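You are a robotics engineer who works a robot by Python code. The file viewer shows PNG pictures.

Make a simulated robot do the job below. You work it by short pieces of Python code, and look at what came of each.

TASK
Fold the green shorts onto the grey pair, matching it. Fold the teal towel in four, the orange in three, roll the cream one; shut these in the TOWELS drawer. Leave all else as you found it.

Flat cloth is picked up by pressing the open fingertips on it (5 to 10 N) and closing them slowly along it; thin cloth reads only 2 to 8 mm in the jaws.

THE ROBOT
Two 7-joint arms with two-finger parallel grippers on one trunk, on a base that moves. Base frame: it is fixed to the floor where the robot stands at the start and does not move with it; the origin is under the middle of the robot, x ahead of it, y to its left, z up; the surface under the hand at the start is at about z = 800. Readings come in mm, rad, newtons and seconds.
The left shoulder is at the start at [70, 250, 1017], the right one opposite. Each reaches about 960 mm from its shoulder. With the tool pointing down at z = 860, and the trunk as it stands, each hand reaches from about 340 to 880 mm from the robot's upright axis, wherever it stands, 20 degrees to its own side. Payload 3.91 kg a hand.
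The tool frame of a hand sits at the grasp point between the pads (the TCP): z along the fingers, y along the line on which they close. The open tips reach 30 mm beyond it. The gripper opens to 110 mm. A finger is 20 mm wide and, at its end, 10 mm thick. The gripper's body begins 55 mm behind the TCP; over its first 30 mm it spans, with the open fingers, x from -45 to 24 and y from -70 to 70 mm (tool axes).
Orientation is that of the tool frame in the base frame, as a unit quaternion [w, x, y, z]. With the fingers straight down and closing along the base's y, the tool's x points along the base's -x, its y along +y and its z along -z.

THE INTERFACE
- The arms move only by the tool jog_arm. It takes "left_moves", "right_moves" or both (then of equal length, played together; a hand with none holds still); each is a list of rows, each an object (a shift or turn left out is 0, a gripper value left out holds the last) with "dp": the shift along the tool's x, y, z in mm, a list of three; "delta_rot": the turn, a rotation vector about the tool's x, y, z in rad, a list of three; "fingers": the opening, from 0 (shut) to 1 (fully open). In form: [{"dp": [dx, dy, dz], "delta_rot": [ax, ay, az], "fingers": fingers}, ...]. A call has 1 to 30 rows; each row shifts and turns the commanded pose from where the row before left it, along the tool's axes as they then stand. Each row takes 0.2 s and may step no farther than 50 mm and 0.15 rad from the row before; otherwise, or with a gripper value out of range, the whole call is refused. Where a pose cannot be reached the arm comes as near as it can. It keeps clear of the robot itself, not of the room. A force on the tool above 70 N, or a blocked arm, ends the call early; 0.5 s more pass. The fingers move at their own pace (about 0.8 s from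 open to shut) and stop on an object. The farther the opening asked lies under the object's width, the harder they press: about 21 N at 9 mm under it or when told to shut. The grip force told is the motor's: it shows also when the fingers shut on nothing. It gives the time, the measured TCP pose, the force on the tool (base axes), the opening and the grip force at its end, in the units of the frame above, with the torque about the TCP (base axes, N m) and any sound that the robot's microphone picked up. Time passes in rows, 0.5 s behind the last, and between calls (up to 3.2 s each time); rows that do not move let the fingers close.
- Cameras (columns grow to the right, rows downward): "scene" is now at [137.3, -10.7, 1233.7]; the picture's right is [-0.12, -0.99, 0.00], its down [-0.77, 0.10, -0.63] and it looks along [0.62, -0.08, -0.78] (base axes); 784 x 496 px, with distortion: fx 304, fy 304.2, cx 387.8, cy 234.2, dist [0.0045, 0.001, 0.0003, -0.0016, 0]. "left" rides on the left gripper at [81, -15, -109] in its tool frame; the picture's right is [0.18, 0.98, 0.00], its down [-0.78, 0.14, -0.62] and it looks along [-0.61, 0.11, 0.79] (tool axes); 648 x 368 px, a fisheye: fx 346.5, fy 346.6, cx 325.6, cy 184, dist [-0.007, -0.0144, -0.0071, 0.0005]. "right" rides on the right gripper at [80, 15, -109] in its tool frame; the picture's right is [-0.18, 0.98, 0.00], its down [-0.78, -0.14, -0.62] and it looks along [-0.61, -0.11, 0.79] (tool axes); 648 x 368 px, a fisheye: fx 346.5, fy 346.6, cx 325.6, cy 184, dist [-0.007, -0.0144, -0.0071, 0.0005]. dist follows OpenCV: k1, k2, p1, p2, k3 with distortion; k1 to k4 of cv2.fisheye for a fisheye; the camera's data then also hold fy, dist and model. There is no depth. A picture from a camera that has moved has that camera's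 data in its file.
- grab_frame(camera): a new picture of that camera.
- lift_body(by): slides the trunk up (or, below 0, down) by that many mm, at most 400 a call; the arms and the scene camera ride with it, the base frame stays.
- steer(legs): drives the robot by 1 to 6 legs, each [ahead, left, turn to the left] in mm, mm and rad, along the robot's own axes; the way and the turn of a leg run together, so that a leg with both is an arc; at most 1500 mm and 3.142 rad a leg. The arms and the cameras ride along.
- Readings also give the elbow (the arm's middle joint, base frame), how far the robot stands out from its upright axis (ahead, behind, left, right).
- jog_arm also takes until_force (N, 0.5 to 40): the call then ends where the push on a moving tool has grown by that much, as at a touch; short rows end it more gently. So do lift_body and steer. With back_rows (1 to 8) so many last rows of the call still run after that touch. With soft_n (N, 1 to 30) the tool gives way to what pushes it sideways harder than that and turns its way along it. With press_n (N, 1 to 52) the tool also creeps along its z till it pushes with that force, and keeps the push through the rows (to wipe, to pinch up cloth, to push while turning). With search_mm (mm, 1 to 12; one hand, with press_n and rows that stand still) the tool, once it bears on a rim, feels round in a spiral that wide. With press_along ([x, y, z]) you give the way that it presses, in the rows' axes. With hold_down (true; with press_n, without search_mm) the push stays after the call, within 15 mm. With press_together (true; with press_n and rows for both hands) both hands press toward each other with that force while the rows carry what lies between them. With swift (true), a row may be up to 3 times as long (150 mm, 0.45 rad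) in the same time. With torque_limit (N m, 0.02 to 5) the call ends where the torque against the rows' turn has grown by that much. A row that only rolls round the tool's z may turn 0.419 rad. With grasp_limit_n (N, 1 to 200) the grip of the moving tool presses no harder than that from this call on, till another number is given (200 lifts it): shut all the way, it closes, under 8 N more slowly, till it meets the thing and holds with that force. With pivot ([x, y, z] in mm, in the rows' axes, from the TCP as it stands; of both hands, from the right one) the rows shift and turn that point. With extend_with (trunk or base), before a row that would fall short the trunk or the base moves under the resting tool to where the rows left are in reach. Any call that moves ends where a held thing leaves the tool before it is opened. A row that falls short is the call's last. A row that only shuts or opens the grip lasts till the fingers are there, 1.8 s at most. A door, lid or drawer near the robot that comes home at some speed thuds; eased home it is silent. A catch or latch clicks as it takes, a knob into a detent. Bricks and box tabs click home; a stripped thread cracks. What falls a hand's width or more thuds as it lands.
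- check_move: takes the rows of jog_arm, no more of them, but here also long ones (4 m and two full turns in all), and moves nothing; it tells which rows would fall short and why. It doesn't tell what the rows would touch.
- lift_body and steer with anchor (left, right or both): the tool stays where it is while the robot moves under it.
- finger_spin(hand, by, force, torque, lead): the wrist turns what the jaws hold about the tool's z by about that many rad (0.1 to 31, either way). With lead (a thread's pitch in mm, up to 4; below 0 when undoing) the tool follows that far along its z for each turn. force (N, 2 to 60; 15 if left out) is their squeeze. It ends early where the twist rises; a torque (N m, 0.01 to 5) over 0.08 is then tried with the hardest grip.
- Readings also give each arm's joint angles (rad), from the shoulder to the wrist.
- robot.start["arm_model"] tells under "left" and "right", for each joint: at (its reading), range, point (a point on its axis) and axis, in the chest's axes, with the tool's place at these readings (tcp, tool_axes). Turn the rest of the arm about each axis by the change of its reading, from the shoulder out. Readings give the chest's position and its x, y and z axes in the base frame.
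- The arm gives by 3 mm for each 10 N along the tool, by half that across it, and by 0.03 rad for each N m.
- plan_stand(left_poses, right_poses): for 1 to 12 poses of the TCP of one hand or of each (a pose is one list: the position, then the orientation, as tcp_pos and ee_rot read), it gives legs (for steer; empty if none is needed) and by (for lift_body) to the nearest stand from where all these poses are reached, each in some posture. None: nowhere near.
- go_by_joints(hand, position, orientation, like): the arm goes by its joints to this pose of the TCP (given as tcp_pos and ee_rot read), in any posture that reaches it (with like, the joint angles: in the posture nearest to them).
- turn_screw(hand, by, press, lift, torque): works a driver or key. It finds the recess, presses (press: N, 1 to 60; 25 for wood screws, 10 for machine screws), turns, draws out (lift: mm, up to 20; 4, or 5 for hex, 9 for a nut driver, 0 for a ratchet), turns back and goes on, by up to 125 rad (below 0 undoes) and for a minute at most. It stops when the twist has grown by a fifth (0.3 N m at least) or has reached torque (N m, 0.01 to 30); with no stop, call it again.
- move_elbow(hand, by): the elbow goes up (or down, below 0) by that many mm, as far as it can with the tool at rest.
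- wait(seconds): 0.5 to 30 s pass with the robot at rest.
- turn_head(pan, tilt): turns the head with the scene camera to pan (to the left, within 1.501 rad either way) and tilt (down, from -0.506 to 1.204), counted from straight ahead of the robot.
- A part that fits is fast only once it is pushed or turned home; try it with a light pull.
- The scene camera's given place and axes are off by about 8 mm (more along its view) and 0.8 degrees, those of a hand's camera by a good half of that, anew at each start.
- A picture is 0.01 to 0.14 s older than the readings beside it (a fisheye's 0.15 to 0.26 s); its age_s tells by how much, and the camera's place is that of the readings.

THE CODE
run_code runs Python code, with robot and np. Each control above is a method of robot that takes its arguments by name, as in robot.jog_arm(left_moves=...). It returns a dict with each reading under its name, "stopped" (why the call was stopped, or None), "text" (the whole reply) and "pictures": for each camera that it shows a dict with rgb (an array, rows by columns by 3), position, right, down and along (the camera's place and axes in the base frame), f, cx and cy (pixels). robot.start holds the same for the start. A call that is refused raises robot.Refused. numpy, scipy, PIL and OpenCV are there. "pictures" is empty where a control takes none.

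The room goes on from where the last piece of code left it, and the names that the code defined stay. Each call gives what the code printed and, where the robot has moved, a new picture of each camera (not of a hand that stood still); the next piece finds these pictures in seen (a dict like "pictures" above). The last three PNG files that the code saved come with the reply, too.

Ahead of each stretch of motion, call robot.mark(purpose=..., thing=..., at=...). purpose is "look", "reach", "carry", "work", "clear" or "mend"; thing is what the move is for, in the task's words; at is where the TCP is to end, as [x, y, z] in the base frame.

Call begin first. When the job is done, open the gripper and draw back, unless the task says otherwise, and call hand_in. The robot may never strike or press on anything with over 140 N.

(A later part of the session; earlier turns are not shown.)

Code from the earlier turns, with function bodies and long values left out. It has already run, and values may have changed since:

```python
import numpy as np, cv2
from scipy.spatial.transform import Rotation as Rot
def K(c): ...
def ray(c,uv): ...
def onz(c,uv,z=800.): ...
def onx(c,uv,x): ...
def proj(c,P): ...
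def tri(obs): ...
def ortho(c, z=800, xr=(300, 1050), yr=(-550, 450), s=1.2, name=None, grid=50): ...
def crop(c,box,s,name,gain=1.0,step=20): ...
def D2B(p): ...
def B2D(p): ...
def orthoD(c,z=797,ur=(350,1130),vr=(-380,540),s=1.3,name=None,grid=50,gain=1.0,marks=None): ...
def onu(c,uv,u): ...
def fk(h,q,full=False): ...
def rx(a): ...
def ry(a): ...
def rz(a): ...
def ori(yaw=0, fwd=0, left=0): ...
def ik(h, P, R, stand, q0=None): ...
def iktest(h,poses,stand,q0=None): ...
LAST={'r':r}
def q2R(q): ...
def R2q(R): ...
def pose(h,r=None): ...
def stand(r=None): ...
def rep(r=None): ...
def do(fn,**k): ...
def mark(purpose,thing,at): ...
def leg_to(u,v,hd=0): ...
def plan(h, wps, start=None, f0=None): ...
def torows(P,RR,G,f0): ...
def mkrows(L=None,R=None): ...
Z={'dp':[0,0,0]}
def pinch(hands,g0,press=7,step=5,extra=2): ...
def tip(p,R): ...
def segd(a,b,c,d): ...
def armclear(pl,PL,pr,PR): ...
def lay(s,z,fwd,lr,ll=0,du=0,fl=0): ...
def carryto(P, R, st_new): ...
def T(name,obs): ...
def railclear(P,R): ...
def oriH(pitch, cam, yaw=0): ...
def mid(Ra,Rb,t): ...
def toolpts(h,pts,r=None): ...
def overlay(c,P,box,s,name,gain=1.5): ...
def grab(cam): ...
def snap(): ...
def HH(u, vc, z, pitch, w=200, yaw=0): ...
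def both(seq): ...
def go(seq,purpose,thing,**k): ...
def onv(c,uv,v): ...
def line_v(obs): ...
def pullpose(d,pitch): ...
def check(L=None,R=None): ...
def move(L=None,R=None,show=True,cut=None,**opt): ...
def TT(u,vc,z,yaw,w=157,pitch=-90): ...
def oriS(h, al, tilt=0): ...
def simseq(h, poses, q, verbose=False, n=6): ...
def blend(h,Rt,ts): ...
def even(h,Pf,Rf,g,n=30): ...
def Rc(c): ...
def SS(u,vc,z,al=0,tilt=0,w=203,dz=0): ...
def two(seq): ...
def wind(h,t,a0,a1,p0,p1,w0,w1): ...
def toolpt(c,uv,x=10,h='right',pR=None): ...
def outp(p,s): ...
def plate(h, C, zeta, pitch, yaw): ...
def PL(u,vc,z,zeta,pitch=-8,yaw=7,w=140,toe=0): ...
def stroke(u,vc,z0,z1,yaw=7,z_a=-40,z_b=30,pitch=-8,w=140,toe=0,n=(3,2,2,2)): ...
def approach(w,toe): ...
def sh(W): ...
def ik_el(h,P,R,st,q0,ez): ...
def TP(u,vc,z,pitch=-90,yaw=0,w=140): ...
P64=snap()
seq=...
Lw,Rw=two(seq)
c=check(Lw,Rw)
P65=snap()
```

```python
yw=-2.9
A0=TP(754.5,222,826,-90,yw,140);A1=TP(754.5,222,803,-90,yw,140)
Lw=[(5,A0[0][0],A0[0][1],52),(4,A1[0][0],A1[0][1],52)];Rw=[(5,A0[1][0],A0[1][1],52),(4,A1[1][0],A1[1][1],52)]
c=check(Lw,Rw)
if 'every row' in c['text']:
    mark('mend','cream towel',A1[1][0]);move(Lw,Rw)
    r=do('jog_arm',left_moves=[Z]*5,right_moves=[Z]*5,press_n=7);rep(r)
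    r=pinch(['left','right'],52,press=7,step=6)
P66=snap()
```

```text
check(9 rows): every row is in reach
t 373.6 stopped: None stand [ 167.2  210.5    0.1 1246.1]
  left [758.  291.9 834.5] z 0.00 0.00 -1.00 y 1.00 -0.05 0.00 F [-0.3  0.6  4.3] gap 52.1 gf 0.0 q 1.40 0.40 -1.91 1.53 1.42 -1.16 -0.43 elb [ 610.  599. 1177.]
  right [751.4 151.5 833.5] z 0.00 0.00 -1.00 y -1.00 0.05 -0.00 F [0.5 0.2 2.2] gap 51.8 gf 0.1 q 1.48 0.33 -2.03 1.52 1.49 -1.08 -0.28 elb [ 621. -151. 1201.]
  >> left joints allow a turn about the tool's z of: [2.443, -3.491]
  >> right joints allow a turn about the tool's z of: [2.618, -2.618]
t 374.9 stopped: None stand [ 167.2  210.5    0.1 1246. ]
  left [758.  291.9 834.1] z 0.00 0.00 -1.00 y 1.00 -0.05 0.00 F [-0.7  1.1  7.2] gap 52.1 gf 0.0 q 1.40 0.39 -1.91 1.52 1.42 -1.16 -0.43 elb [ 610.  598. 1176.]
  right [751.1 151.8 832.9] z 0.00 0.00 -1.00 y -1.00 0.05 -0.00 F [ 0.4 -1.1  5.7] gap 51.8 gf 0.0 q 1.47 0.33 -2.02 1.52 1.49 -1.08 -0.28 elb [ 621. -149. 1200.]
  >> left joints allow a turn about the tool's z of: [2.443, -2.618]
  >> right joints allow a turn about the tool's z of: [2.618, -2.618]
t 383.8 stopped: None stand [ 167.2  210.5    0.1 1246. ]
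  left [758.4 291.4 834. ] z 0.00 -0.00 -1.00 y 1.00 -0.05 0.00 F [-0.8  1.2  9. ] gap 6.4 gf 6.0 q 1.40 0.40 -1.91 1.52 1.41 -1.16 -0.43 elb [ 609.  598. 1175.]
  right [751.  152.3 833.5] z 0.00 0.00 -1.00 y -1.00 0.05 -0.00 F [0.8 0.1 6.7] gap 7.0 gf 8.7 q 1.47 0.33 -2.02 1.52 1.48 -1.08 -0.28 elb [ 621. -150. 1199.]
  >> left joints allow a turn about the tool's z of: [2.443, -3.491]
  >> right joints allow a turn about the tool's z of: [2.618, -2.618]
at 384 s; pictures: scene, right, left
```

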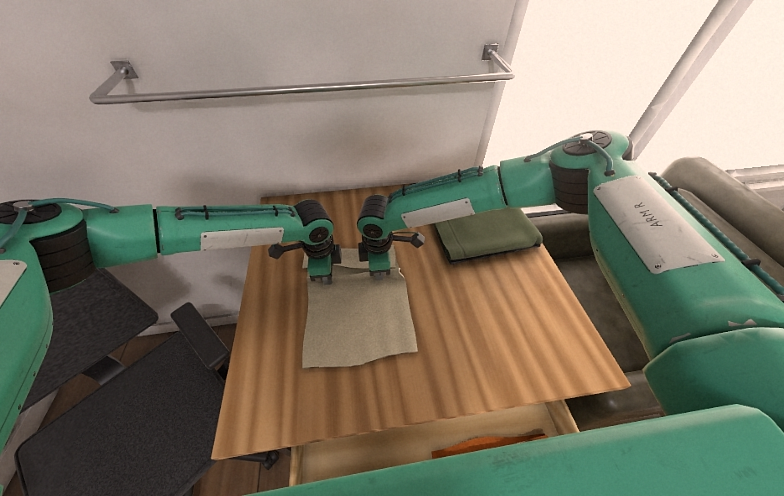

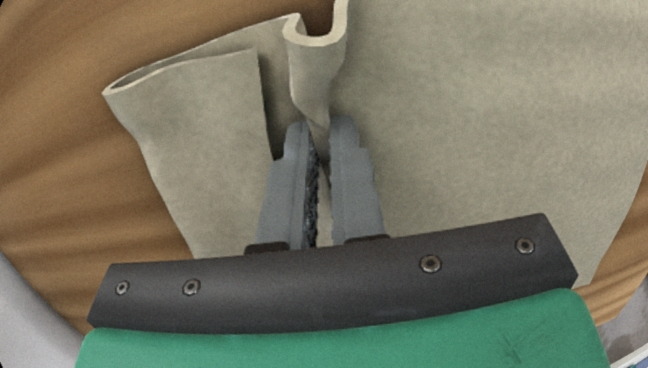

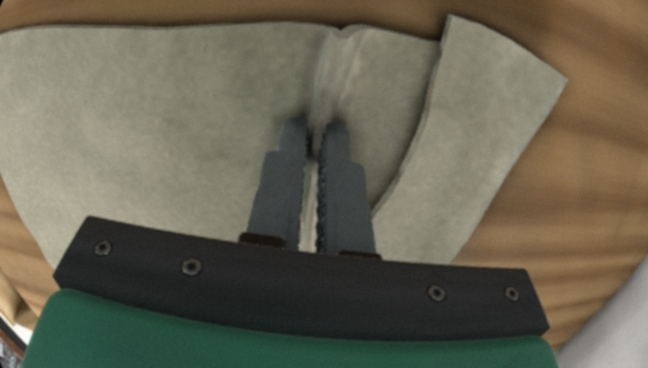

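```python
seq=[(2,TP(755,222,830,-90,yw,139),0),(5,TP(770,226,980,-80,-2,139),0),(6,TP(820,234,1220,-60,-1,139),0),(7,TP(895,240,1400,-46,0,139),0)]
Lw,Rw=two(seq);c=check(Lw,Rw)
if 'every row' in c['text']:
    mark('mend','cream towel',Rw[-1][1]);move(Lw,Rw)
P67=snap()
```

```text
check(20 rows): every row is in reach
t 388.4 stopped: None stand [ 167.2  210.5    0.1 1246.6]
  left [ 875.8  308.1 1417.6] z 0.69 0.00 -0.72 y 0.72 -0.00 0.69 F [-0.1  0.1 -0.5] gap 4.5 gf 20.8 q 2.14 0.43 -1.58 1.43 1.40 -1.45 -0.56 elb [ 554.  609. 1446.]
  right [ 875.5  172.3 1418.8] z 0.69 -0.01 -0.72 y -0.72 0.00 -0.69 F [ 0.3 -0.2  0.1] gap 5.0 gf 21.0 q 2.21 0.30 -1.70 1.36 1.48 -1.39 -0.49 elb [ 552. -137. 1477.]
  >> left joints allow a turn about the tool's z of: [2.443, -2.618]
  >> right joints allow a turn about the tool's z of: [2.618, -2.443]
at 389 s; pictures: scene, right, left
```

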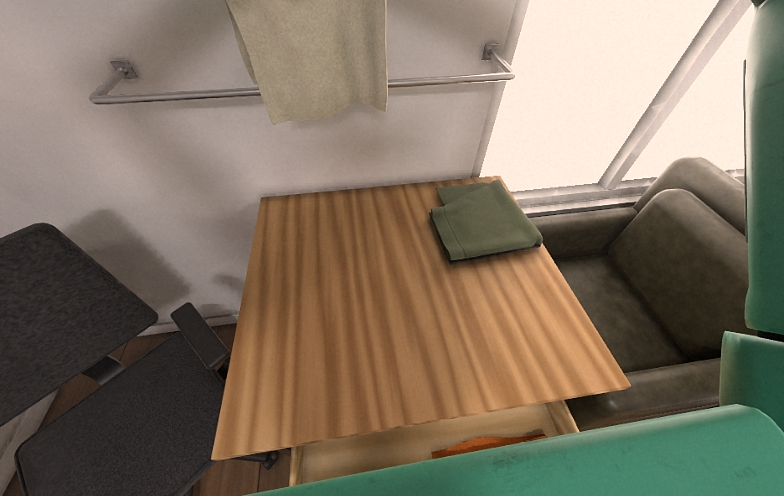

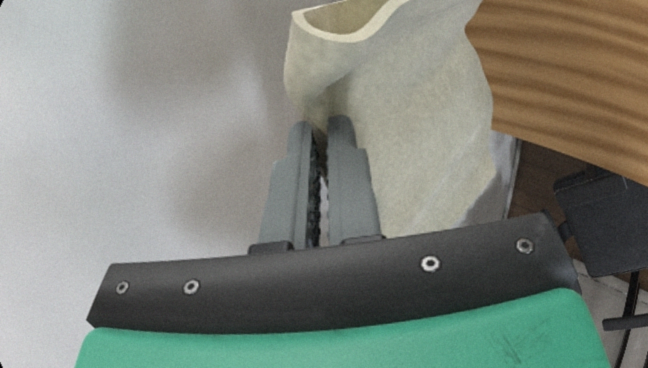

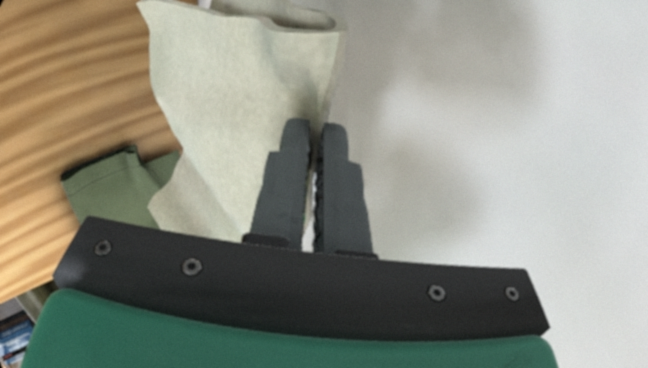

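```python
cS=P67['scene']
T('front left',[(cS,(273,124)),(P67['left'],(138,3))])
T('front right',[(cS,(387,110)),(P67['left'],(149,207))])
T('front left2',[(cS,(273,124)),(P67['right'],(492,131))])
for u_ in (880,900): print(u_,onu(cS,[(273,124),(330,117),(352,104),(387,110)],u_).round().tolist())
print('back',onu(cS,[(253,78)],915).round(),'rail',onu(cS,[(200,94),(420,81)],968).round())
crop(cS,(200,0,420,140),5,'s.png',step=10)
```

```text
front left [ 882.3  336.6 1163. ] [0.2 0.2]
front right [ 866.9  115.6 1184.6] [2.3 2.3]
front left2 [ 909.4  326.7 1137. ] [20.1 20.1]
880 [[880.0, 336.0, 1164.0], [880.0, 227.0, 1170.0], [880.0, 182.0, 1193.0], [880.0, 115.0, 1176.0]]
900 [[900.0, 341.0, 1154.0], [900.0, 228.0, 1160.0], [900.0, 182.0, 1183.0], [900.0, 112.0, 1166.0]]
back [[ 915.  355. 1236.]] rail [[ 968.  478. 1191.]
 [ 968.   30. 1190.]]
at 389 s; pictures: s.png
```

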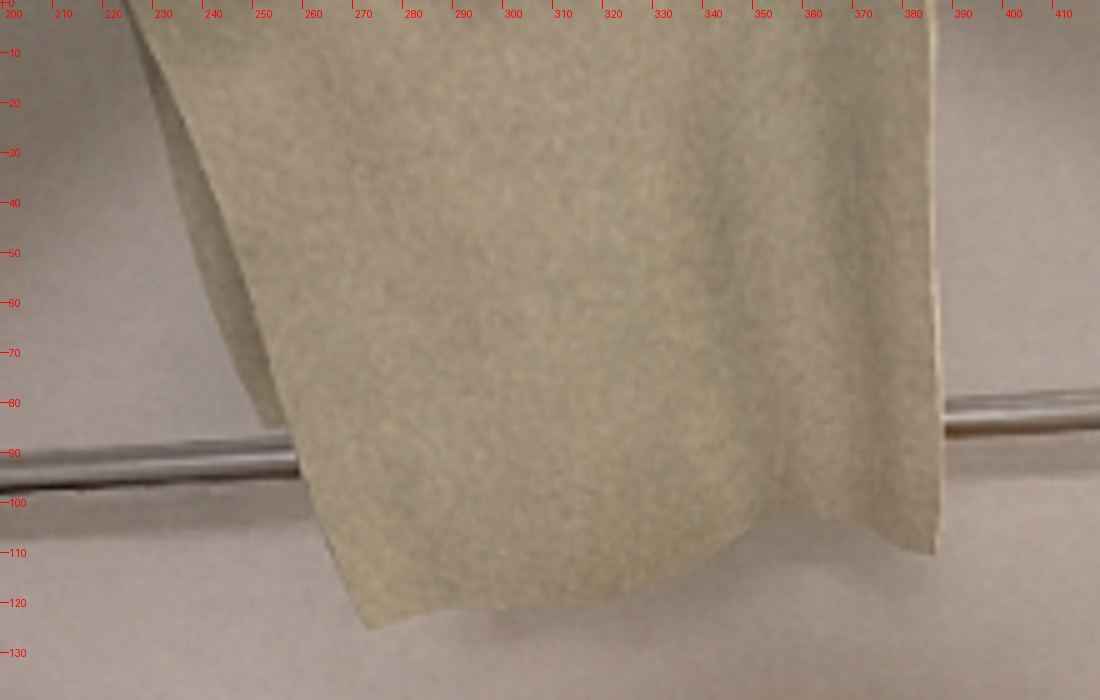

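```python
seq=[(3,TP(935,240,1393,-45,0,139),0),(5,TP(998,240,1390,-44,0,139),0),(3,TP(996,240,1345,-44,0,139),0),(6,TP(986,240,1226,-44,0,139),0)]
Lw,Rw=two(seq);c=check(Lw,Rw)
if 'every row' in c['text']:
    mark('mend','cream towel',Rw[-1][1]);move(Lw,Rw)
P68=snap()
```

```text
check(17 rows): every row is in reach
t 394.5 stopped: None stand [ 167.2  210.5    0.1 1246.4]
  left [ 965.5  309.5 1247.4] z 0.72 -0.00 -0.70 y 0.70 0.00 0.72 F [-0.5  0.5 -0.3] gap 4.5 gf 21.4 q 1.89 0.41 -1.71 1.39 1.16 -1.18 -0.48 elb [ 597.  603. 1361.]
  right [ 964.   171.  1246.5] z 0.72 -0.01 -0.70 y -0.70 -0.01 -0.72 F [ 0.3 -0.1  0.6] gap 5.0 gf 21.4 q 1.98 0.27 -1.85 1.32 1.26 -1.12 -0.39 elb [ 600. -126. 1396.]
  >> left joints allow a turn about the tool's z of: [2.618, -2.618]
  >> right joints allow a turn about the tool's z of: [2.618, -2.618]
at 395 s; pictures: scene, right, left
```

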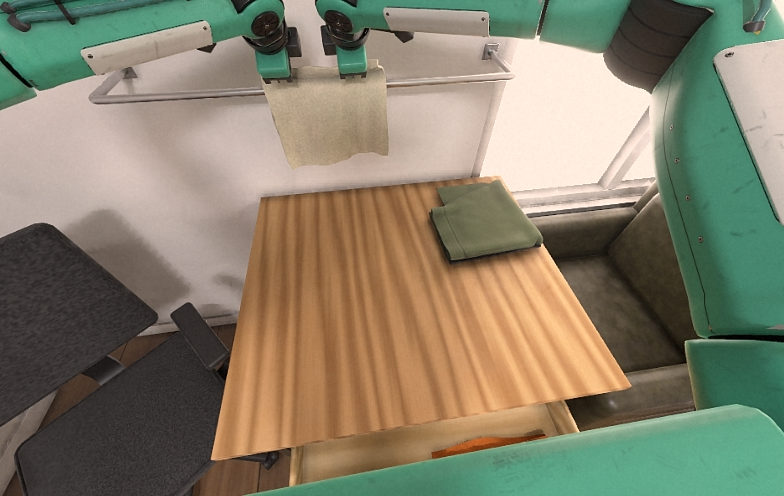

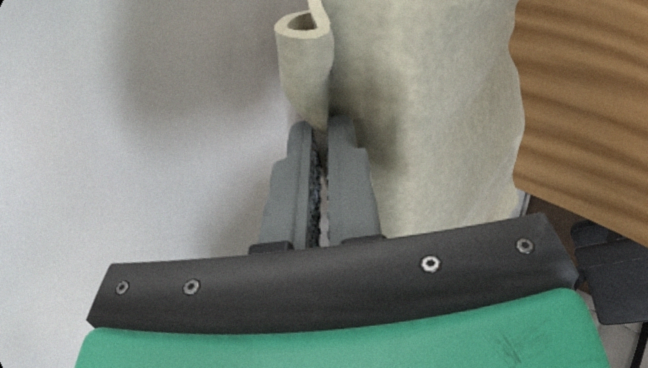

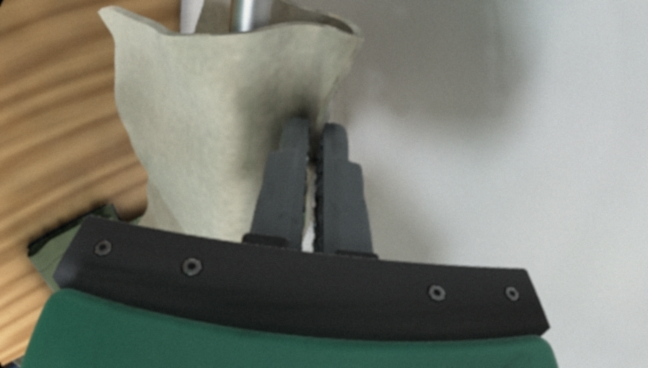

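```python
cS=P68['scene']
print(onu(cS,[(292,167),(388,155)],945).round())
pl,Rl_=pose('left');pr,Rr_=pose('right')
RLs=rz(8)@oriS('left',0,0);RRs=rz(-8)@oriS('right',0,0)
gl0=np.array([930,392,988.]);gr0=np.array([930,55,995.])
Lw=[(2,pl,None,22),(3,pl-42*Rl_[:,2],None,34),(5,(850,345,1215),mid(Rl_,RLs,.25),44),(8,(850,392,1050),mid(Rl_,RLs,.8),44),(5,gl0,RLs,44)]
Rw=[(2,pr,None,22),(3,pr-42*Rr_[:,2],None,34),(5,(850,130,1215),mid(Rr_,RRs,.25),44),(8,(850,62,1050),mid(Rr_,RRs,.8),44),(5,gr0,RRs,44)]
c=check(Lw,Rw)
for h,W in (('left',Lw),('right',Rw)):
    P,RR,G=plan(h,W);q=np.array(LAST['r'][h+'_joint angles']);st=tuple(stand())
    for k in range(len(P)):
        q,e,er,pts=ik(h,P[k],RR[k],st,q)
        if k%4==3: print(h,k,P[k].round(),'e %.0f'%e,' '.join('%.2f'%x for x in q),pts[3].round())
```

```text
[[ 945.  338. 1017.]
 [ 945.  103. 1027.]]
Traceback (most recent call last):
  File "code142", line 8, in <module>
    c=check(Lw,Rw)
  File "code57", line 7, in check
    for h,tr in trs.items(): torows(*tr,FING[h])
                             ~~~~~~^^^^^^^^^^^^^
  File "code8", line 52, in torows
    assert np.linalg.norm(dr)<0.1495,('turn',k,np.linalg.norm(dr))
           ^^^^^^^^^^^^^^^^^^^^^^^^^
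AssertionError: ('turn', 10, np.float64(0.1657138847835844))
at 395 s; pictures: none, as the robot has not moved
```

```python
T('fl',[(cS,(292,167)),(P68['left'],(101,9))]);T('fr',[(cS,(388,155)),(P68['left'],(128,215))])
gl0=np.array([930,395,1000.]);gr0=np.array([930,52,1010.])
print(np.degrees(Rot.from_matrix(Rl_.T@RLs).magnitude()))
Lw=[(2,pl,None,22),(3,pl-42*Rl_[:,2],None,34),(5,(850,345,1215),mid(Rl_,RLs,.22),44),(10,(850,392,1055),mid(Rl_,RLs,.8),44),(5,gl0,RLs,44)]
Rw=[(2,pr,None,22),(3,pr-42*Rr_[:,2],None,34),(5,(850,130,1215),mid(Rr_,RRs,.22),44),(10,(850,58,1060),mid(Rr_,RRs,.8),44),(5,gr0,RRs,44)]
c=check(Lw,Rw)
for h,W in (('left',Lw),('right',Rw)):
    P,RR,G=plan(h,W);q=np.array(LAST['r'][h+'_joint angles']);st=tuple(stand())
    for k in range(len(P)):
        q,e,er,pts=ik(h,P[k],RR[k],st,q)
        if k%4==1: print(h,k,P[k].round(),'e %.0f'%e,' '.join('%.2f'%x for x in q),pts[3].round())
```

```text
fl [ 939.6  339.3 1019.3] [2.2 2.2]
fr [ 940.5  109.3 1022. ] [9. 9.]
142.6532316011961
check(25 rows): every row is in reach
left 1 [ 966.  310. 1247.] e 0 1.87 0.39 -1.71 1.35 1.17 -1.17 -0.49 [ 598.  599. 1358.]
left 5 [ 935.  310. 1277.] e 0 1.93 0.43 -1.69 1.45 1.19 -1.23 -0.46 [ 587.  612. 1376.]
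left 9 [ 860.  338. 1229.] e 0 1.89 0.69 -1.77 1.92 0.76 -1.06 -0.40 [ 544.  703. 1344.]
left 13 [ 850.  362. 1168.] e 0 1.68 0.88 -1.82 2.01 0.10 -0.68 -0.47 [ 507.  760. 1272.]
left 17 [ 850.  382. 1101.] e 0 0.96 0.93 -1.16 1.82 -0.76 -0.03 -0.49 [ 450.  774. 1108.]
left 21 [ 861.  393. 1042.] e 0 0.66 0.69 -0.68 1.47 -0.70 0.72 -1.20 [ 444.  709. 1007.]
left 25 [ 930.  395. 1000.] e 0 0.91 0.45 -0.72 0.84 -0.75 1.28 -1.63 [ 537.  625. 1035.]
right 1 [ 964.  171. 1246.] e 0 1.96 0.26 -1.86 1.29 1.26 -1.11 -0.41 [ 602. -122. 1392.]
right 5 [ 934.  171. 1276.] e 0 2.02 0.30 -1.84 1.39 1.29 -1.17 -0.38 [ 590. -135. 1412.]
right 9 [ 860.  139. 1229.] e 0 2.02 0.54 -1.93 1.88 0.79 -1.04 -0.25 [ 560. -224. 1395.]
right 13 [ 850.  106. 1169.] e 0 1.83 0.75 -2.00 2.01 0.05 -0.76 -0.28 [ 536. -294. 1318.]
right 17 [ 850.   74. 1104.] e 0 1.36 0.92 -1.69 1.84 -1.17 -0.29 0.09 [ 492. -341. 1193.]
right 21 [ 861.   56. 1048.] e 0 1.57 0.78 -2.15 1.50 -2.20 -0.77 0.84 [ 536. -304. 1238.]
right 25 [ 930.   52. 1010.] e 0 1.49 0.49 -2.24 0.88 -2.46 -1.21 0.95 [ 597. -209. 1206.]
at 395 s; pictures: scene
```

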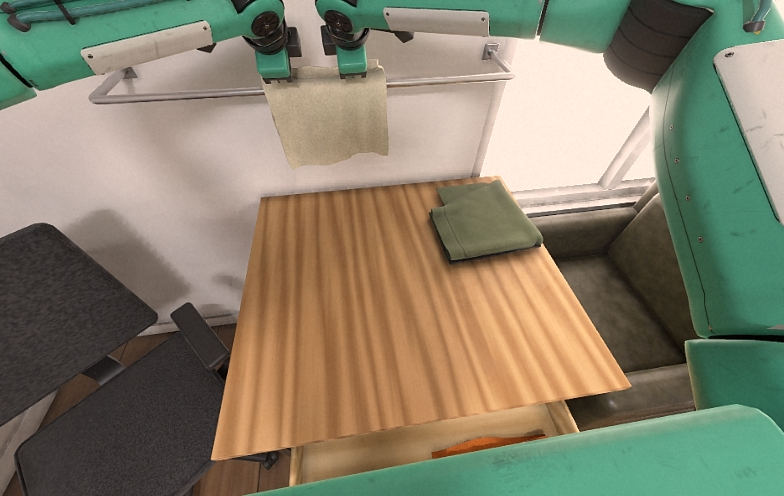

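```python
gl0=np.array([925,395,1015.]);gr0=np.array([925,52,1018.])
def pth(h,p,R,g0,vmid,Rs_):
    D=oriS(h,0,72)
    return [(2,p,None,22),(3,p-42*R[:,2],None,34),(8,(835,vmid,1150),D,44),(8,(860,g0[1],1040),mid(D,Rs_,.72),44),(4,g0,Rs_,44)]
Lw=pth('left',pl,Rl_,gl0,345,RLs);Rw=pth('right',pr,Rr_,gr0,115,RRs)
c=check(Lw,Rw)
for h,W in (('left',Lw),('right',Rw)):
    P,RR,G=plan(h,W);q=np.array(LAST['r'][h+'_joint angles']);st=tuple(stand())
    for k in range(len(P)):
        q,e,er,pts=ik(h,P[k],RR[k],st,q)
        if k%2==1 and k>4: print(h,k,P[k].round(),'e %.0f'%e,' '.join('%.2f'%x for x in q),pts[3].round(),'wrist',(P[k]-190*RR[k][:,2]).round(),'body',(P[k]-55*RR[k][:,2]+70*RR[k][:,1]*np.sign(RR[k][0,1])).round())
```

```text
Traceback (most recent call last):
  File "code144", line 6, in <module>
    c=check(Lw,Rw)
  File "code57", line 7, in check
    for h,tr in trs.items(): torows(*tr,FING[h])
                             ~~~~~~^^^^^^^^^^^^^
  File "code8", line 52, in torows
    assert np.linalg.norm(dr)<0.1495,('turn',k,np.linalg.norm(dr))
           ^^^^^^^^^^^^^^^^^^^^^^^^^
AssertionError: ('turn', 5, np.float64(0.29075053464110207))
at 395 s; pictures: none, as the robot has not moved
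```

```python
st=tuple(stand());TRJ={}
def fkD(h,q,st):
    p,r,pts=fk(h,q,True);Rs=rz(st[2]);return Rs@(p+[5,3,0])+[st[0],st[1],st[3]],Rs@r,(pts+[5,3,0])@Rs.T+[st[0],st[1],st[3]]
for h,g0,Rs_,vm in (('left',gl0,RLs,372),('right',gr0,RRs,80)):
    p,R=pose(h);p1=p-42*R[:,2]
    qa=ik(h,p1,R,st,np.array(LAST['r'][h+'_joint angles']))[0]
    qb,e,el=ik_el(h,g0,Rs_,st,np.array([.9,.4,-.75,.9,2.45,-1.16,1.5]),1040);print(h,qb.round(2),e,el.round())
    Rm=[fkD(h,qa+(qb-qa)*t,st)[1] for t in (.2,.4,.6,.8)]
    pos=[(872,p[1]*.5+vm*.5,1240),(835,vm,1165),(832,g0[1],1090),(865,g0[1],1035)]
    W=[(2,p,None,22),(3,p1,None,34)]+[(n_,pp_,Rk,44) for n_,pp_,Rk in zip((5,4,4,4),pos,Rm)]+[(5,g0,Rs_,44)]
    TRJ[h]=W
    P,RR,G=plan(h,W);q=np.array(LAST['r'][h+'_joint angles'])
    for k in range(len(P)):
        q,e,er,pts=ik(h,P[k],RR[k],st,q)
        if k%3==0 and k>4: print(h,k,P[k].round(),'e %.0f'%e,' '.join('%.2f'%x for x in q),pts[3].round(),'z',RR[k][:,2].round(2),'cam',(P[k]-109*RR[k][:,2]+100*RR[k][:,0]).round(),'body',(P[k]-55*RR[k][:,2]+70*RR[k][:,1]*np.sign(RR[k][0,1])).round())
c=check(TRJ['left'],TRJ['right'])
```

```text
left [ 0.9  0.5 -0.8  0.9  2.4 -1.2  1.5] 1.3937823423394122e-13 [ 533.  638. 1040.]
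left 6 [ 923.  313. 1273.] e 0 1.92 0.45 -1.67 1.47 1.25 -1.26 -0.39 [ 584.  621. 1372.] z [ 0.7 -0.  -0.7] cam [ 843.  415. 1344.] body [ 937.  322. 1360.]
left 9 [ 884.  334. 1249.] e 0 1.85 0.57 -1.57 1.55 1.45 -1.28 -0.09 [ 571.  662. 1346.] z [ 0.5 -0.2 -0.8] cam [ 794.  439. 1303.] body [ 911.  376. 1323.]
left 12 [ 850.  356. 1205.] e 0 1.74 0.69 -1.51 1.60 1.67 -1.24 0.22 [ 553.  704. 1304.] z [ 0.3 -0.4 -0.9] cam [ 747.  451. 1252.] body [ 879.  429. 1249.]
left 15 [ 834.  379. 1146.] e 0 1.58 0.79 -1.46 1.58 1.91 -1.14 0.48 [ 532.  735. 1254.] z [ 0.2 -0.6 -0.8] cam [ 723.  457. 1204.] body [ 846.  467. 1154.]
left 18 [ 832.  395. 1090.] e 0 1.41 0.84 -1.43 1.50 2.19 -1.06 0.68 [ 517.  748. 1206.] z [ 0.1 -0.8 -0.6] cam [ 729.  463. 1172.] body [ 843.  394. 1178.]
left 21 [ 855.  395. 1046.] e 0 1.26 0.77 -1.38 1.30 2.50 -1.08 0.87 [ 524.  730. 1160.] z [-0.  -0.9 -0.4] cam [ 781.  467. 1152.] body [ 902.  423. 1116.]
left 24 [ 892.  395. 1025.] e 0 1.17 0.67 -1.34 1.07 2.75 -1.13 1.09 [ 539.  699. 1125.] z [ 0.  -1.  -0.2] cam [ 851.  484. 1136.] body [ 955.  447. 1060.]
left 27 [ 925.  395. 1015.] e 0 1.07 0.57 -1.18 0.90 2.83 -1.16 1.38 [ 545.  666. 1088.] z [ 0.1 -1.   0. ] cam [ 910.  503. 1115.] body [ 987.  459. 1015.]
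right [ 0.9  0.5 -0.8  0.9  2.4 -1.2  1.5] 1.6501176463881982e-13 [ 536. -207. 1040.]
right 6 [ 922.  166. 1272.] e 0 2.01 0.33 -1.81 1.41 1.34 -1.19 -0.31 [ 588. -146. 1409.] z [ 0.7  0.  -0.7] cam [ 842.   64. 1344.] body [ 936.  158. 1359.]
right 9 [ 884.  136. 1249.] e 0 1.96 0.48 -1.72 1.51 1.54 -1.19 -0.04 [ 577. -201. 1383.] z [ 0.5  0.2 -0.8] cam [ 795.   31. 1304.] body [ 912.   94. 1323.]
right 12 [ 851.  102. 1205.] e 0 1.85 0.63 -1.66 1.58 1.76 -1.15 0.24 [ 561. -255. 1339.] z [ 0.3  0.4 -0.9] cam [ 749.    6. 1254.] body [ 880.   30. 1248.]
right 15 [ 834.   72. 1146.] e 0 1.69 0.76 -1.62 1.57 2.01 -1.06 0.46 [ 542. -295. 1284.] z [ 0.1  0.6 -0.8] cam [ 725.   -9. 1205.] body [ 848.  -16. 1153.]
right 18 [ 832.   52. 1090.] e 0 1.51 0.81 -1.58 1.49 2.31 -1.00 0.64 [ 528. -312. 1231.] z [ 0.   0.8 -0.6] cam [ 732.  -18. 1173.] body [ 845.   53. 1178.]
right 21 [ 855.   52. 1046.] e 0 1.34 0.75 -1.53 1.30 2.62 -1.03 0.82 [ 537. -295. 1181.] z [-0.   0.9 -0.4] cam [ 783.  -22. 1151.] body [ 903.   24. 1115.]
right 24 [ 892.   52. 1026.] e 0 1.21 0.66 -1.43 1.08 2.83 -1.09 1.06 [ 547. -266. 1136.] z [ 0.   1.  -0.2] cam [ 852.  -38. 1137.] body [ 955.    0. 1061.]
right 27 [ 925.   52. 1018.] e 0 1.07 0.56 -1.19 0.93 2.83 -1.12 1.38 [ 548. -234. 1088.] z [0.1 1.  0. ] cam [ 910.  -56. 1118.] body [ 987.  -12. 1018.]
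Traceback (most recent call last):
  File "code145", line 16, in <module>
    c=check(TRJ['left'],TRJ['right'])
  File "code57", line 7, in check
    for h,tr in trs.items(): torows(*tr,FING[h])
                             ~~~~~~^^^^^^^^^^^^^
  File "code8", line 52, in torows
    assert np.linalg.norm(dr)<0.1495,('turn',k,np.linalg.norm(dr))
           ^^^^^^^^^^^^^^^^^^^^^^^^^
AssertionError: ('turn', 7, np.float64(0.1642172815565097))
at 395 s; pictures: none, as the robot has not moved
```

```python
for h in TRJ:
    TRJ[h]=[(n_,)+w[1:] for n_,w in zip((2,3,6,5,5,4,5),TRJ[h])]
c=check(TRJ['left'],TRJ['right'])
if 'every row' in c['text']:
    mark('reach','cream towel',gr0);move(TRJ['left'],TRJ['right'])
    P69=snap()
```

```text
Traceback (most recent call last):
  File "code146", line 3, in <module>
    c=check(TRJ['left'],TRJ['right'])
  File "code57", line 7, in check
    for h,tr in trs.items(): torows(*tr,FING[h])
                             ~~~~~~^^^^^^^^^^^^^
  File "code8", line 52, in torows
    assert np.linalg.norm(dr)<0.1495,('turn',k,np.linalg.norm(dr))
           ^^^^^^^^^^^^^^^^^^^^^^^^^
AssertionError: ('turn', 11, np.float64(0.15337293329887333))
at 395 s; pictures: none, as the robot has not moved
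```

```python
for h in TRJ:
    W=TRJ[h];Rs_=[pose(h)[1]]+[w[2] for w in W[2:]];print(h,[round(Rot.from_matrix(a.T@b).magnitude(),2) for a,b in zip(Rs_[:-1],Rs_[1:])])
    TRJ[h]=[(n_,)+w[1:] for n_,w in zip((2,2,7,6,5,4,4),W)]
c=check(TRJ['left'],TRJ['right'])
if 'every row' in c['text']:
    mark('reach','cream towel',gr0);move(TRJ['left'],TRJ['right'])
    P69=snap()
```

```text
left [0.77, 0.78, 0.79, 0.79, 0.78]
right [0.77, 0.79, 0.79, 0.79, 0.77]
Traceback (most recent call last):
  File "code147", line 4, in <module>
    c=check(TRJ['left'],TRJ['right'])
  File "code57", line 7, in check
    for h,tr in trs.items(): torows(*tr,FING[h])
                             ~~~~~~^^^^^^^^^^^^^
  File "code8", line 52, in torows
    assert np.linalg.norm(dr)<0.1495,('turn',k,np.linalg.norm(dr))
           ^^^^^^^^^^^^^^^^^^^^^^^^^
AssertionError: ('turn', 17, np.float64(0.1544637519504261))
at 395 s; pictures: none, as the robot has not moved
```

```python
for h in TRJ:
    TRJ[h]=[(n_,)+w[1:] for n_,w in zip((2,3,7,6,6,6,7),TRJ[h])]
c=check(TRJ['left'],TRJ['right'])
if 'every row' in c['text']:
    mark('reach','cream towel',gr0);move(TRJ['left'],TRJ['right'],cut=[7])
    P69=snap()
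```

```text
check(37 rows): every row is in reach
t 404.5 stopped: None stand [ 167.2  210.5    0.1 1246.2]
  left [ 925.4  394.8 1014.2] z 0.14 -0.99 -0.00 y -0.99 -0.14 -0.01 F [-0.3  0.6 -0.5] gap 42.6 gf 0.0 q 0.91 0.51 -0.78 0.95 2.45 -1.22 1.54 elb [ 529.  645. 1040.]
  right [ 926.5   51.9 1017.3] z 0.13 0.99 0.01 y 0.99 -0.13 -0.00 F [0.9 0.4 0.7] gap 44.0 gf 0.0 q 0.93 0.49 -0.81 0.96 2.47 -1.19 1.54 elb [ 535. -214. 1041.]
  >> left joints allow a turn about the tool's z of: [4.712, -1.571]
  >> right joints allow a turn about the tool's z of: [1.571, -4.712]
at 404 s; pictures: scene, right, left
```

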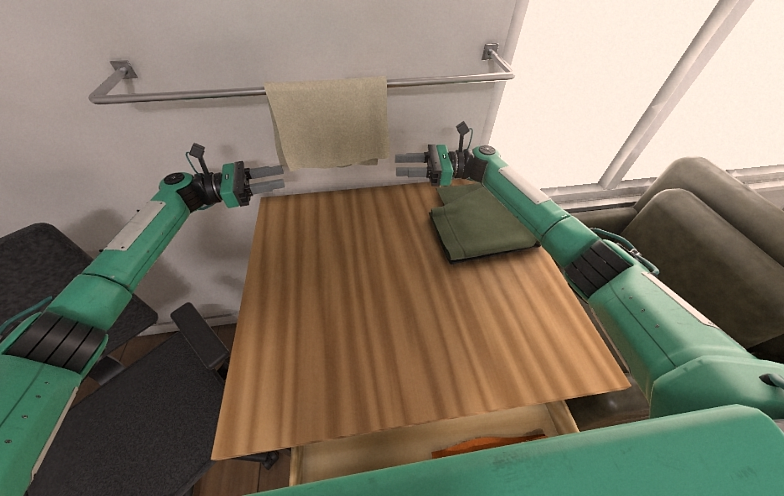

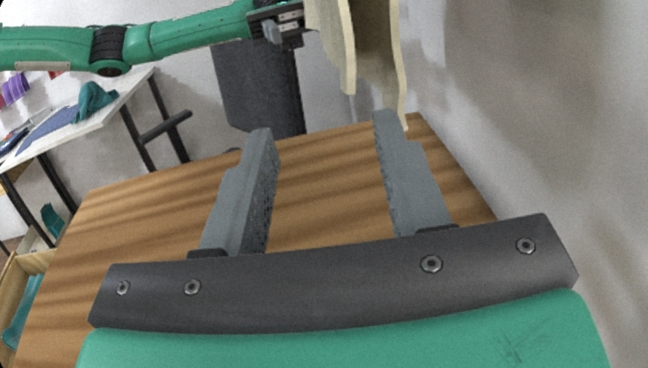

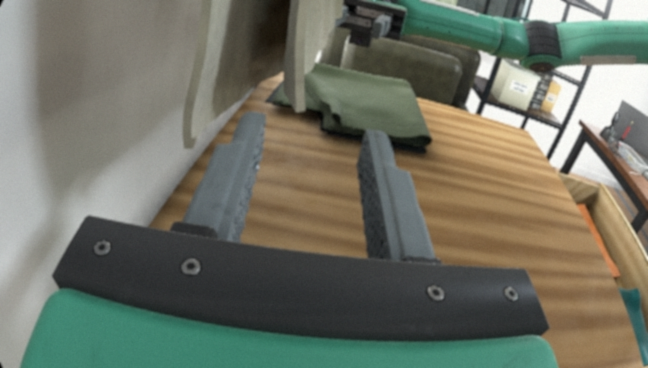

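```python
crop(P69['scene'],(240,70,430,200),5.5,'s.png',step=10)
crop(P69['left'],(170,0,370,170),5,'l.png',step=10)
crop(P69['right'],(270,0,450,160),5,'r.png',step=10)
```

```text
at 404 s; pictures: s.png, l.png, r.png
```

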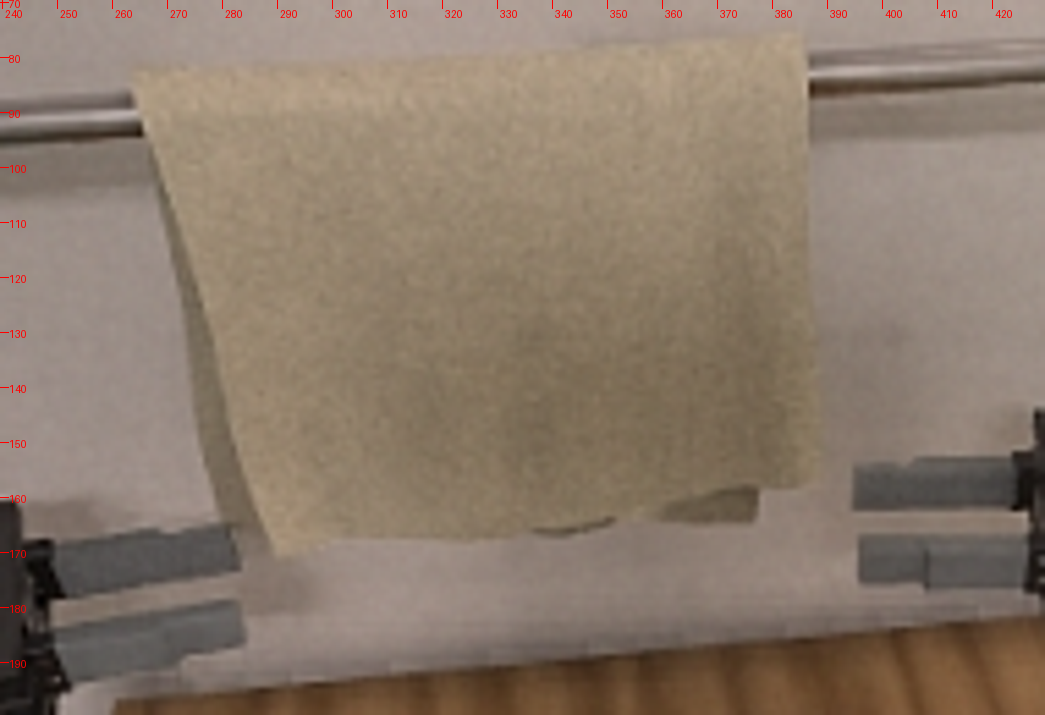

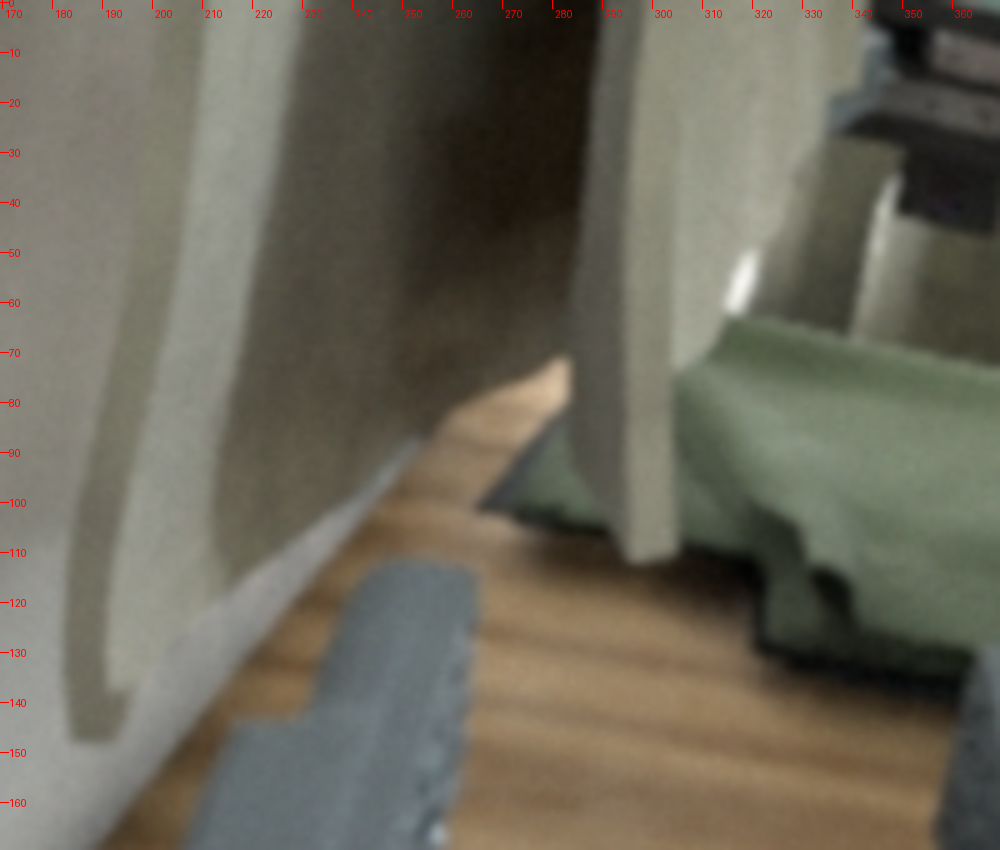

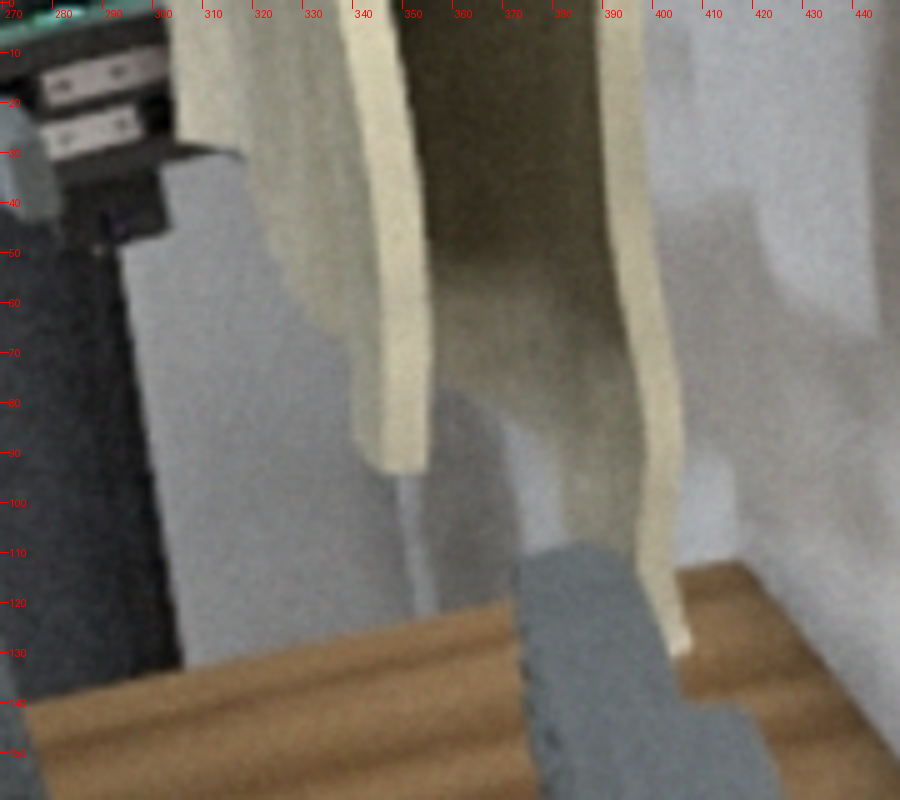

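```python
cS=P69['scene'];cL=P69['left'];cR=P69['right']
bl=T('fl',[(cS,(289.5,170.5)),(cL,(300,111))]);br=T('fr',[(cS,(388.5,158)),(cR,(350,93.5))])
T('back right',[(cS,(377,164)),(cR,(405,130))]);print(onv(cL,(188,147),355).round(),onv(cL,(188,147),340).round())
for h,b_ in (('left',bl),('right',br)):
    p,R=pose(h);print(h,(R.T@(b_-p)).round(1))
print('left inward',onv(cL,(284,90),bl[1]-22).round(),onv(cL,(284,90),bl[1]-35).round(),'right inward',onv(cR,(340,85),br[1]+15).round(),onv(cR,(333,66),br[1]+50).round())
print(np.linalg.norm(bl-br))
```

```text
fl [ 939.4  344.3 1013.2] [1.9 1.9]
fr [ 945.9  103.4 1023.5] [5.1 5.1]
back right [981.7 128.6 981.1] [4.1 4.1]
[[1000.  355.  985.]] [[1008.  340.  974.]]
left [-0.9 -6.6 52. ]
right [ 5.9 12.5 53.6]
left inward [[ 955.  322. 1015.]] [[ 957.  309. 1009.]] right inward [[ 946.  118. 1028.]] [[ 947.  153. 1028.]]
241.20237551574567
at 404 s; pictures: none, as the robot has not moved
```

```python
pl,Rl_=pose('left');pr,Rr_=pose('right')
cl=pl+Rl_@[2.1,-6.6,46];cr_=pr+Rr_@[9.4,12.3,46];print(cl.round(1),cr_.round(1))
RL1=rz(10)@oriS('left',0,0);RR1=rz(-4)@oriS('right',0,0)
gl=cl-4*RL1[:,2]+[2,0,10];gr=cr_-4*RR1[:,2]+[-1,0,10]
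Lw=[(3,gl-28*RL1[:,2],RL1,34),(4,gl,RL1,28)];Rw=[(3,gr-28*RR1[:,2],RR1,32),(4,gr,RR1,26)]
c=check(Lw,Rw)
if 'every row' in c['text']:
    mark('reach','cream towel',gr);move(Lw,Rw)
P70=snap()
crop(P70['scene'],(240,110,430,200),5.5,'s.png',step=10)
crop(P70['left'],(220,40,420,220),4.5,'l.png',step=10)
crop(P70['right'],(240,40,440,220),4.5,'r.png',step=10)
```

```text
[ 938.5  350.2 1016.2] [ 944.7   95.9 1026.9]
check(7 rows): every row is in reach
t 406.4 stopped: None stand [ 167.2  210.5    0.1 1246.3]
  left [ 939.4  354.5 1027.3] z 0.17 -0.99 -0.00 y -0.99 -0.17 0.00 F [-0.2  0.8 -0.5] gap 27.7 gf 0.1 q 0.93 0.46 -0.78 0.96 2.42 -1.13 1.58 elb [ 542.  626. 1041.]
  right [ 944.    92.2 1036.7] z 0.07 1.00 -0.00 y 1.00 -0.07 0.00 F [1.  0.4 0.4] gap 26.0 gf 0.0 q 1.01 0.39 -0.83 0.84 2.44 -1.24 1.55 elb [ 564. -177. 1058.]
  >> left joints allow a turn about the tool's z of: [4.712, -1.571]
  >> right joints allow a turn about the tool's z of: [1.571, -4.712]
at 406 s; pictures: scene, right, left, s.png, l.png, r.png
```

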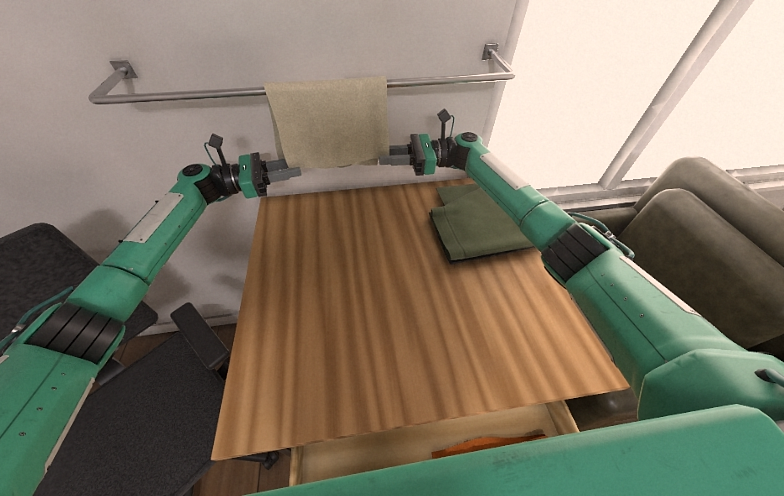

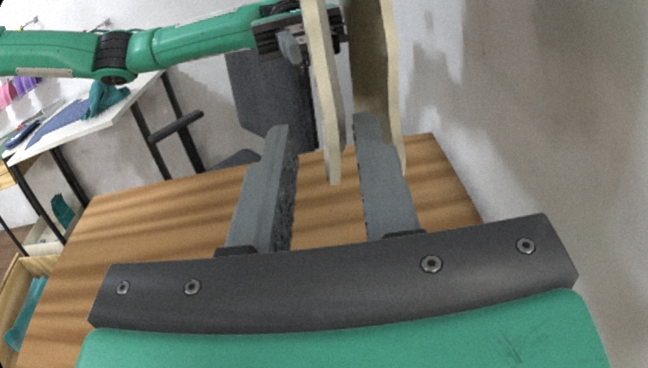

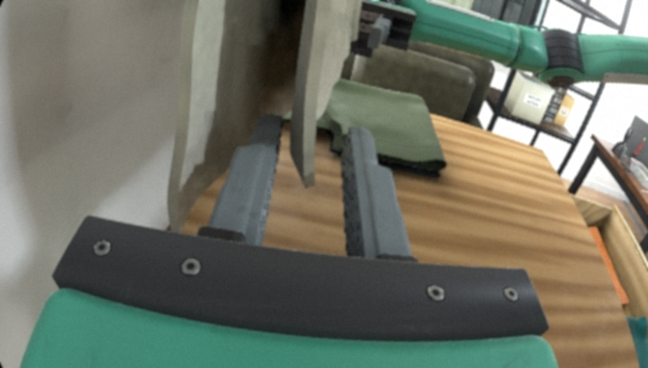

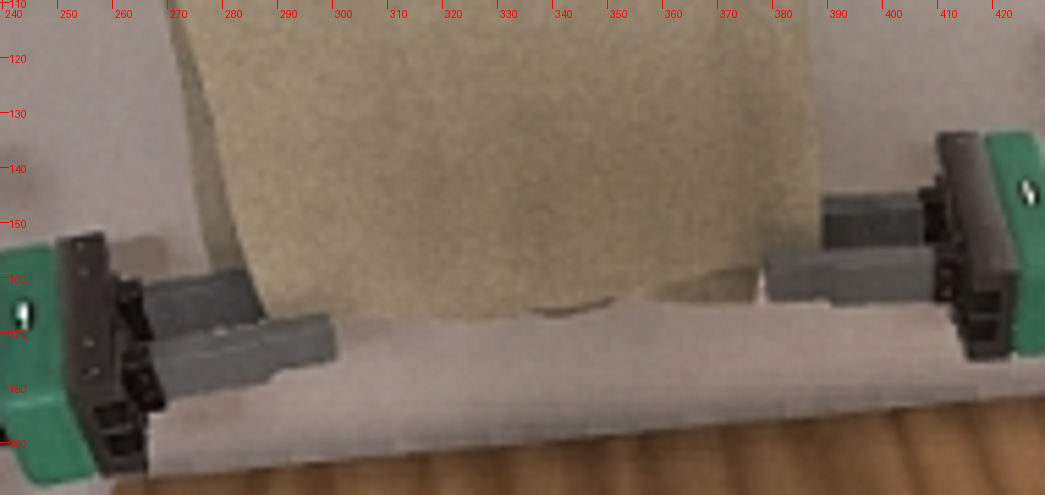

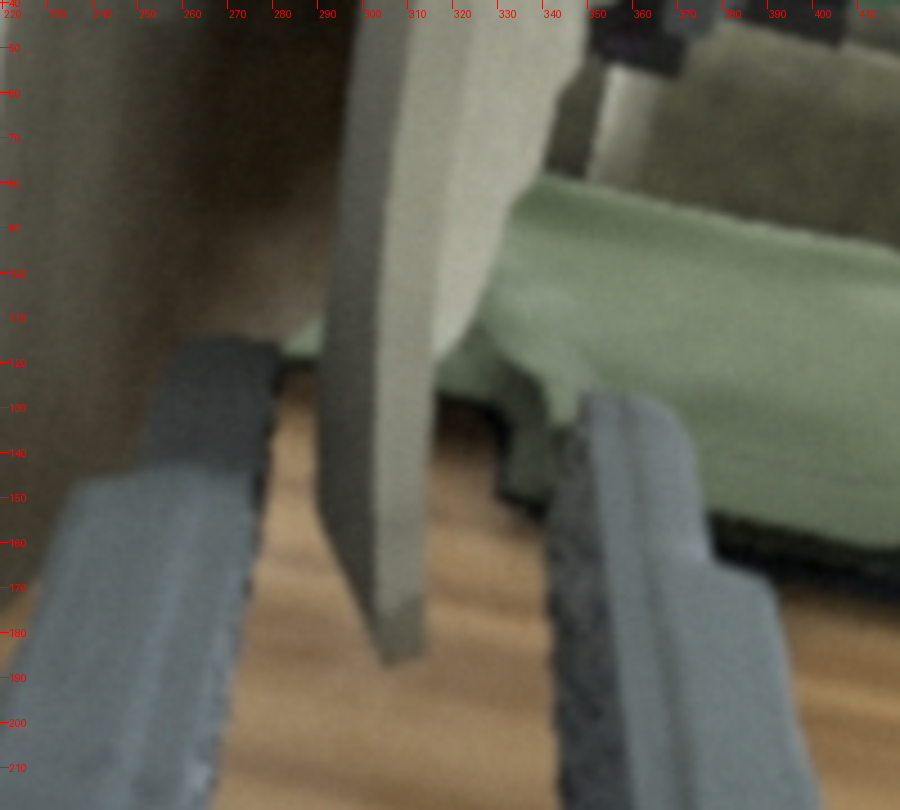

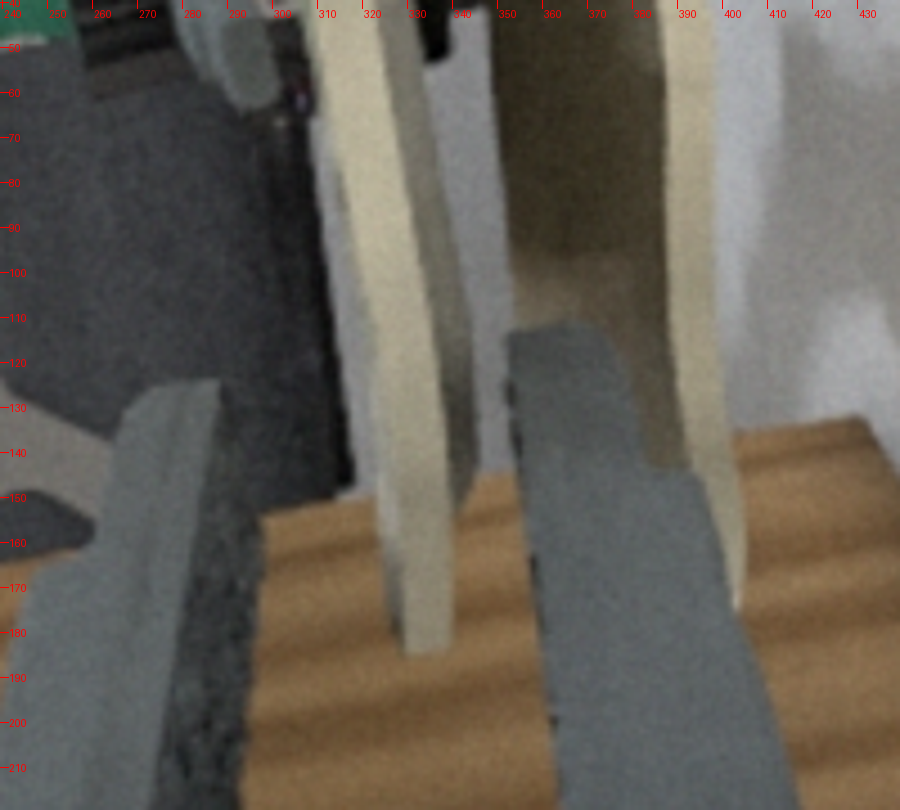

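```python
pl,Rl_=pose('left');pr,Rr_=pose('right')
r=move([(2,pl+[1,-1,3],None,12),(2,pl+[1,-1,3],None,0),(1,None,None,0)],[(2,pr+[1,1,3],None,12),(2,pr+[1,1,3],None,0),(1,None,None,0)])
gl_,gr_=LAST['r']['left_finger_gap'],LAST['r']['right_finger_gap']
if 2.3<gl_<5.5 and 2.3<gr_<5.5:
    a1=SS(872,224,1075,w=260,dz=4);a1=[(a1[0][0],mid(RL1,oriS('left',0,0),.6)),(a1[1][0],mid(RR1,oriS('right',0,0),.6))]
    seq=[(4,a1),(4,SS(805,226,1190,w=260)),(4,SS(752,228,1320,w=261)),(4,SS(672,230,1372,w=261)),(6,SS(590,230,1320,w=261))]
    Lw,Rw=two(seq);c=check(Lw,Rw)
    if 'every row' in c['text']:
        mark('carry','cream towel',seq[-1][1][1][0]);move(Lw,Rw)
P71=snap()
```

```text
t 407.9 stopped: None stand [ 167.2  210.5    0.1 1246.3]
  left [ 941.   352.7 1029.8] z 0.17 -0.98 -0.00 y -0.98 -0.17 0.00 F [-0.3  0.6 -0.5] gap 3.1 gf 21.1 q 0.94 0.46 -0.78 0.96 2.42 -1.13 1.58 elb [ 543.  625. 1042.]
  right [ 945.    92.5 1039.9] z 0.07 1.00 -0.00 y 1.00 -0.07 -0.00 F [0.8 0.6 0.3] gap 3.1 gf 21.2 q 1.02 0.39 -0.83 0.84 2.44 -1.24 1.56 elb [ 566. -177. 1060.]
  >> left joints allow a turn about the tool's z of: [4.712, -1.571]
  >> right joints allow a turn about the tool's z of: [1.571, -4.712]
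check(22 rows): every row is in reach
t 412.9 stopped: None stand [ 167.2  210.5    0.1 1247. ]
  left [ 589.2  362.4 1320.3] z -0.01 -1.00 0.00 y -1.00 0.01 0.00 F [-0.  -1.  -0.6] gap 3.1 gf 21.0 q 0.91 1.12 -0.55 2.26 2.56 -0.73 2.34 elb [ 395.  818. 1149.]
  right [ 588.7  101.9 1319.4] z 0.01 1.00 0.00 y 1.00 -0.01 -0.00 F [0.8 2.4 0.1] gap 3.1 gf 20.9 q 1.07 1.08 -0.75 2.29 2.48 -0.60 2.40 elb [ 424. -384. 1164.]
  >> left joints allow a turn about the tool's z of: [5.934, -0.873]
  >> right joints allow a turn about the tool's z of: [0.873, -5.934]
at 414 s; pictures: scene, right, left
```

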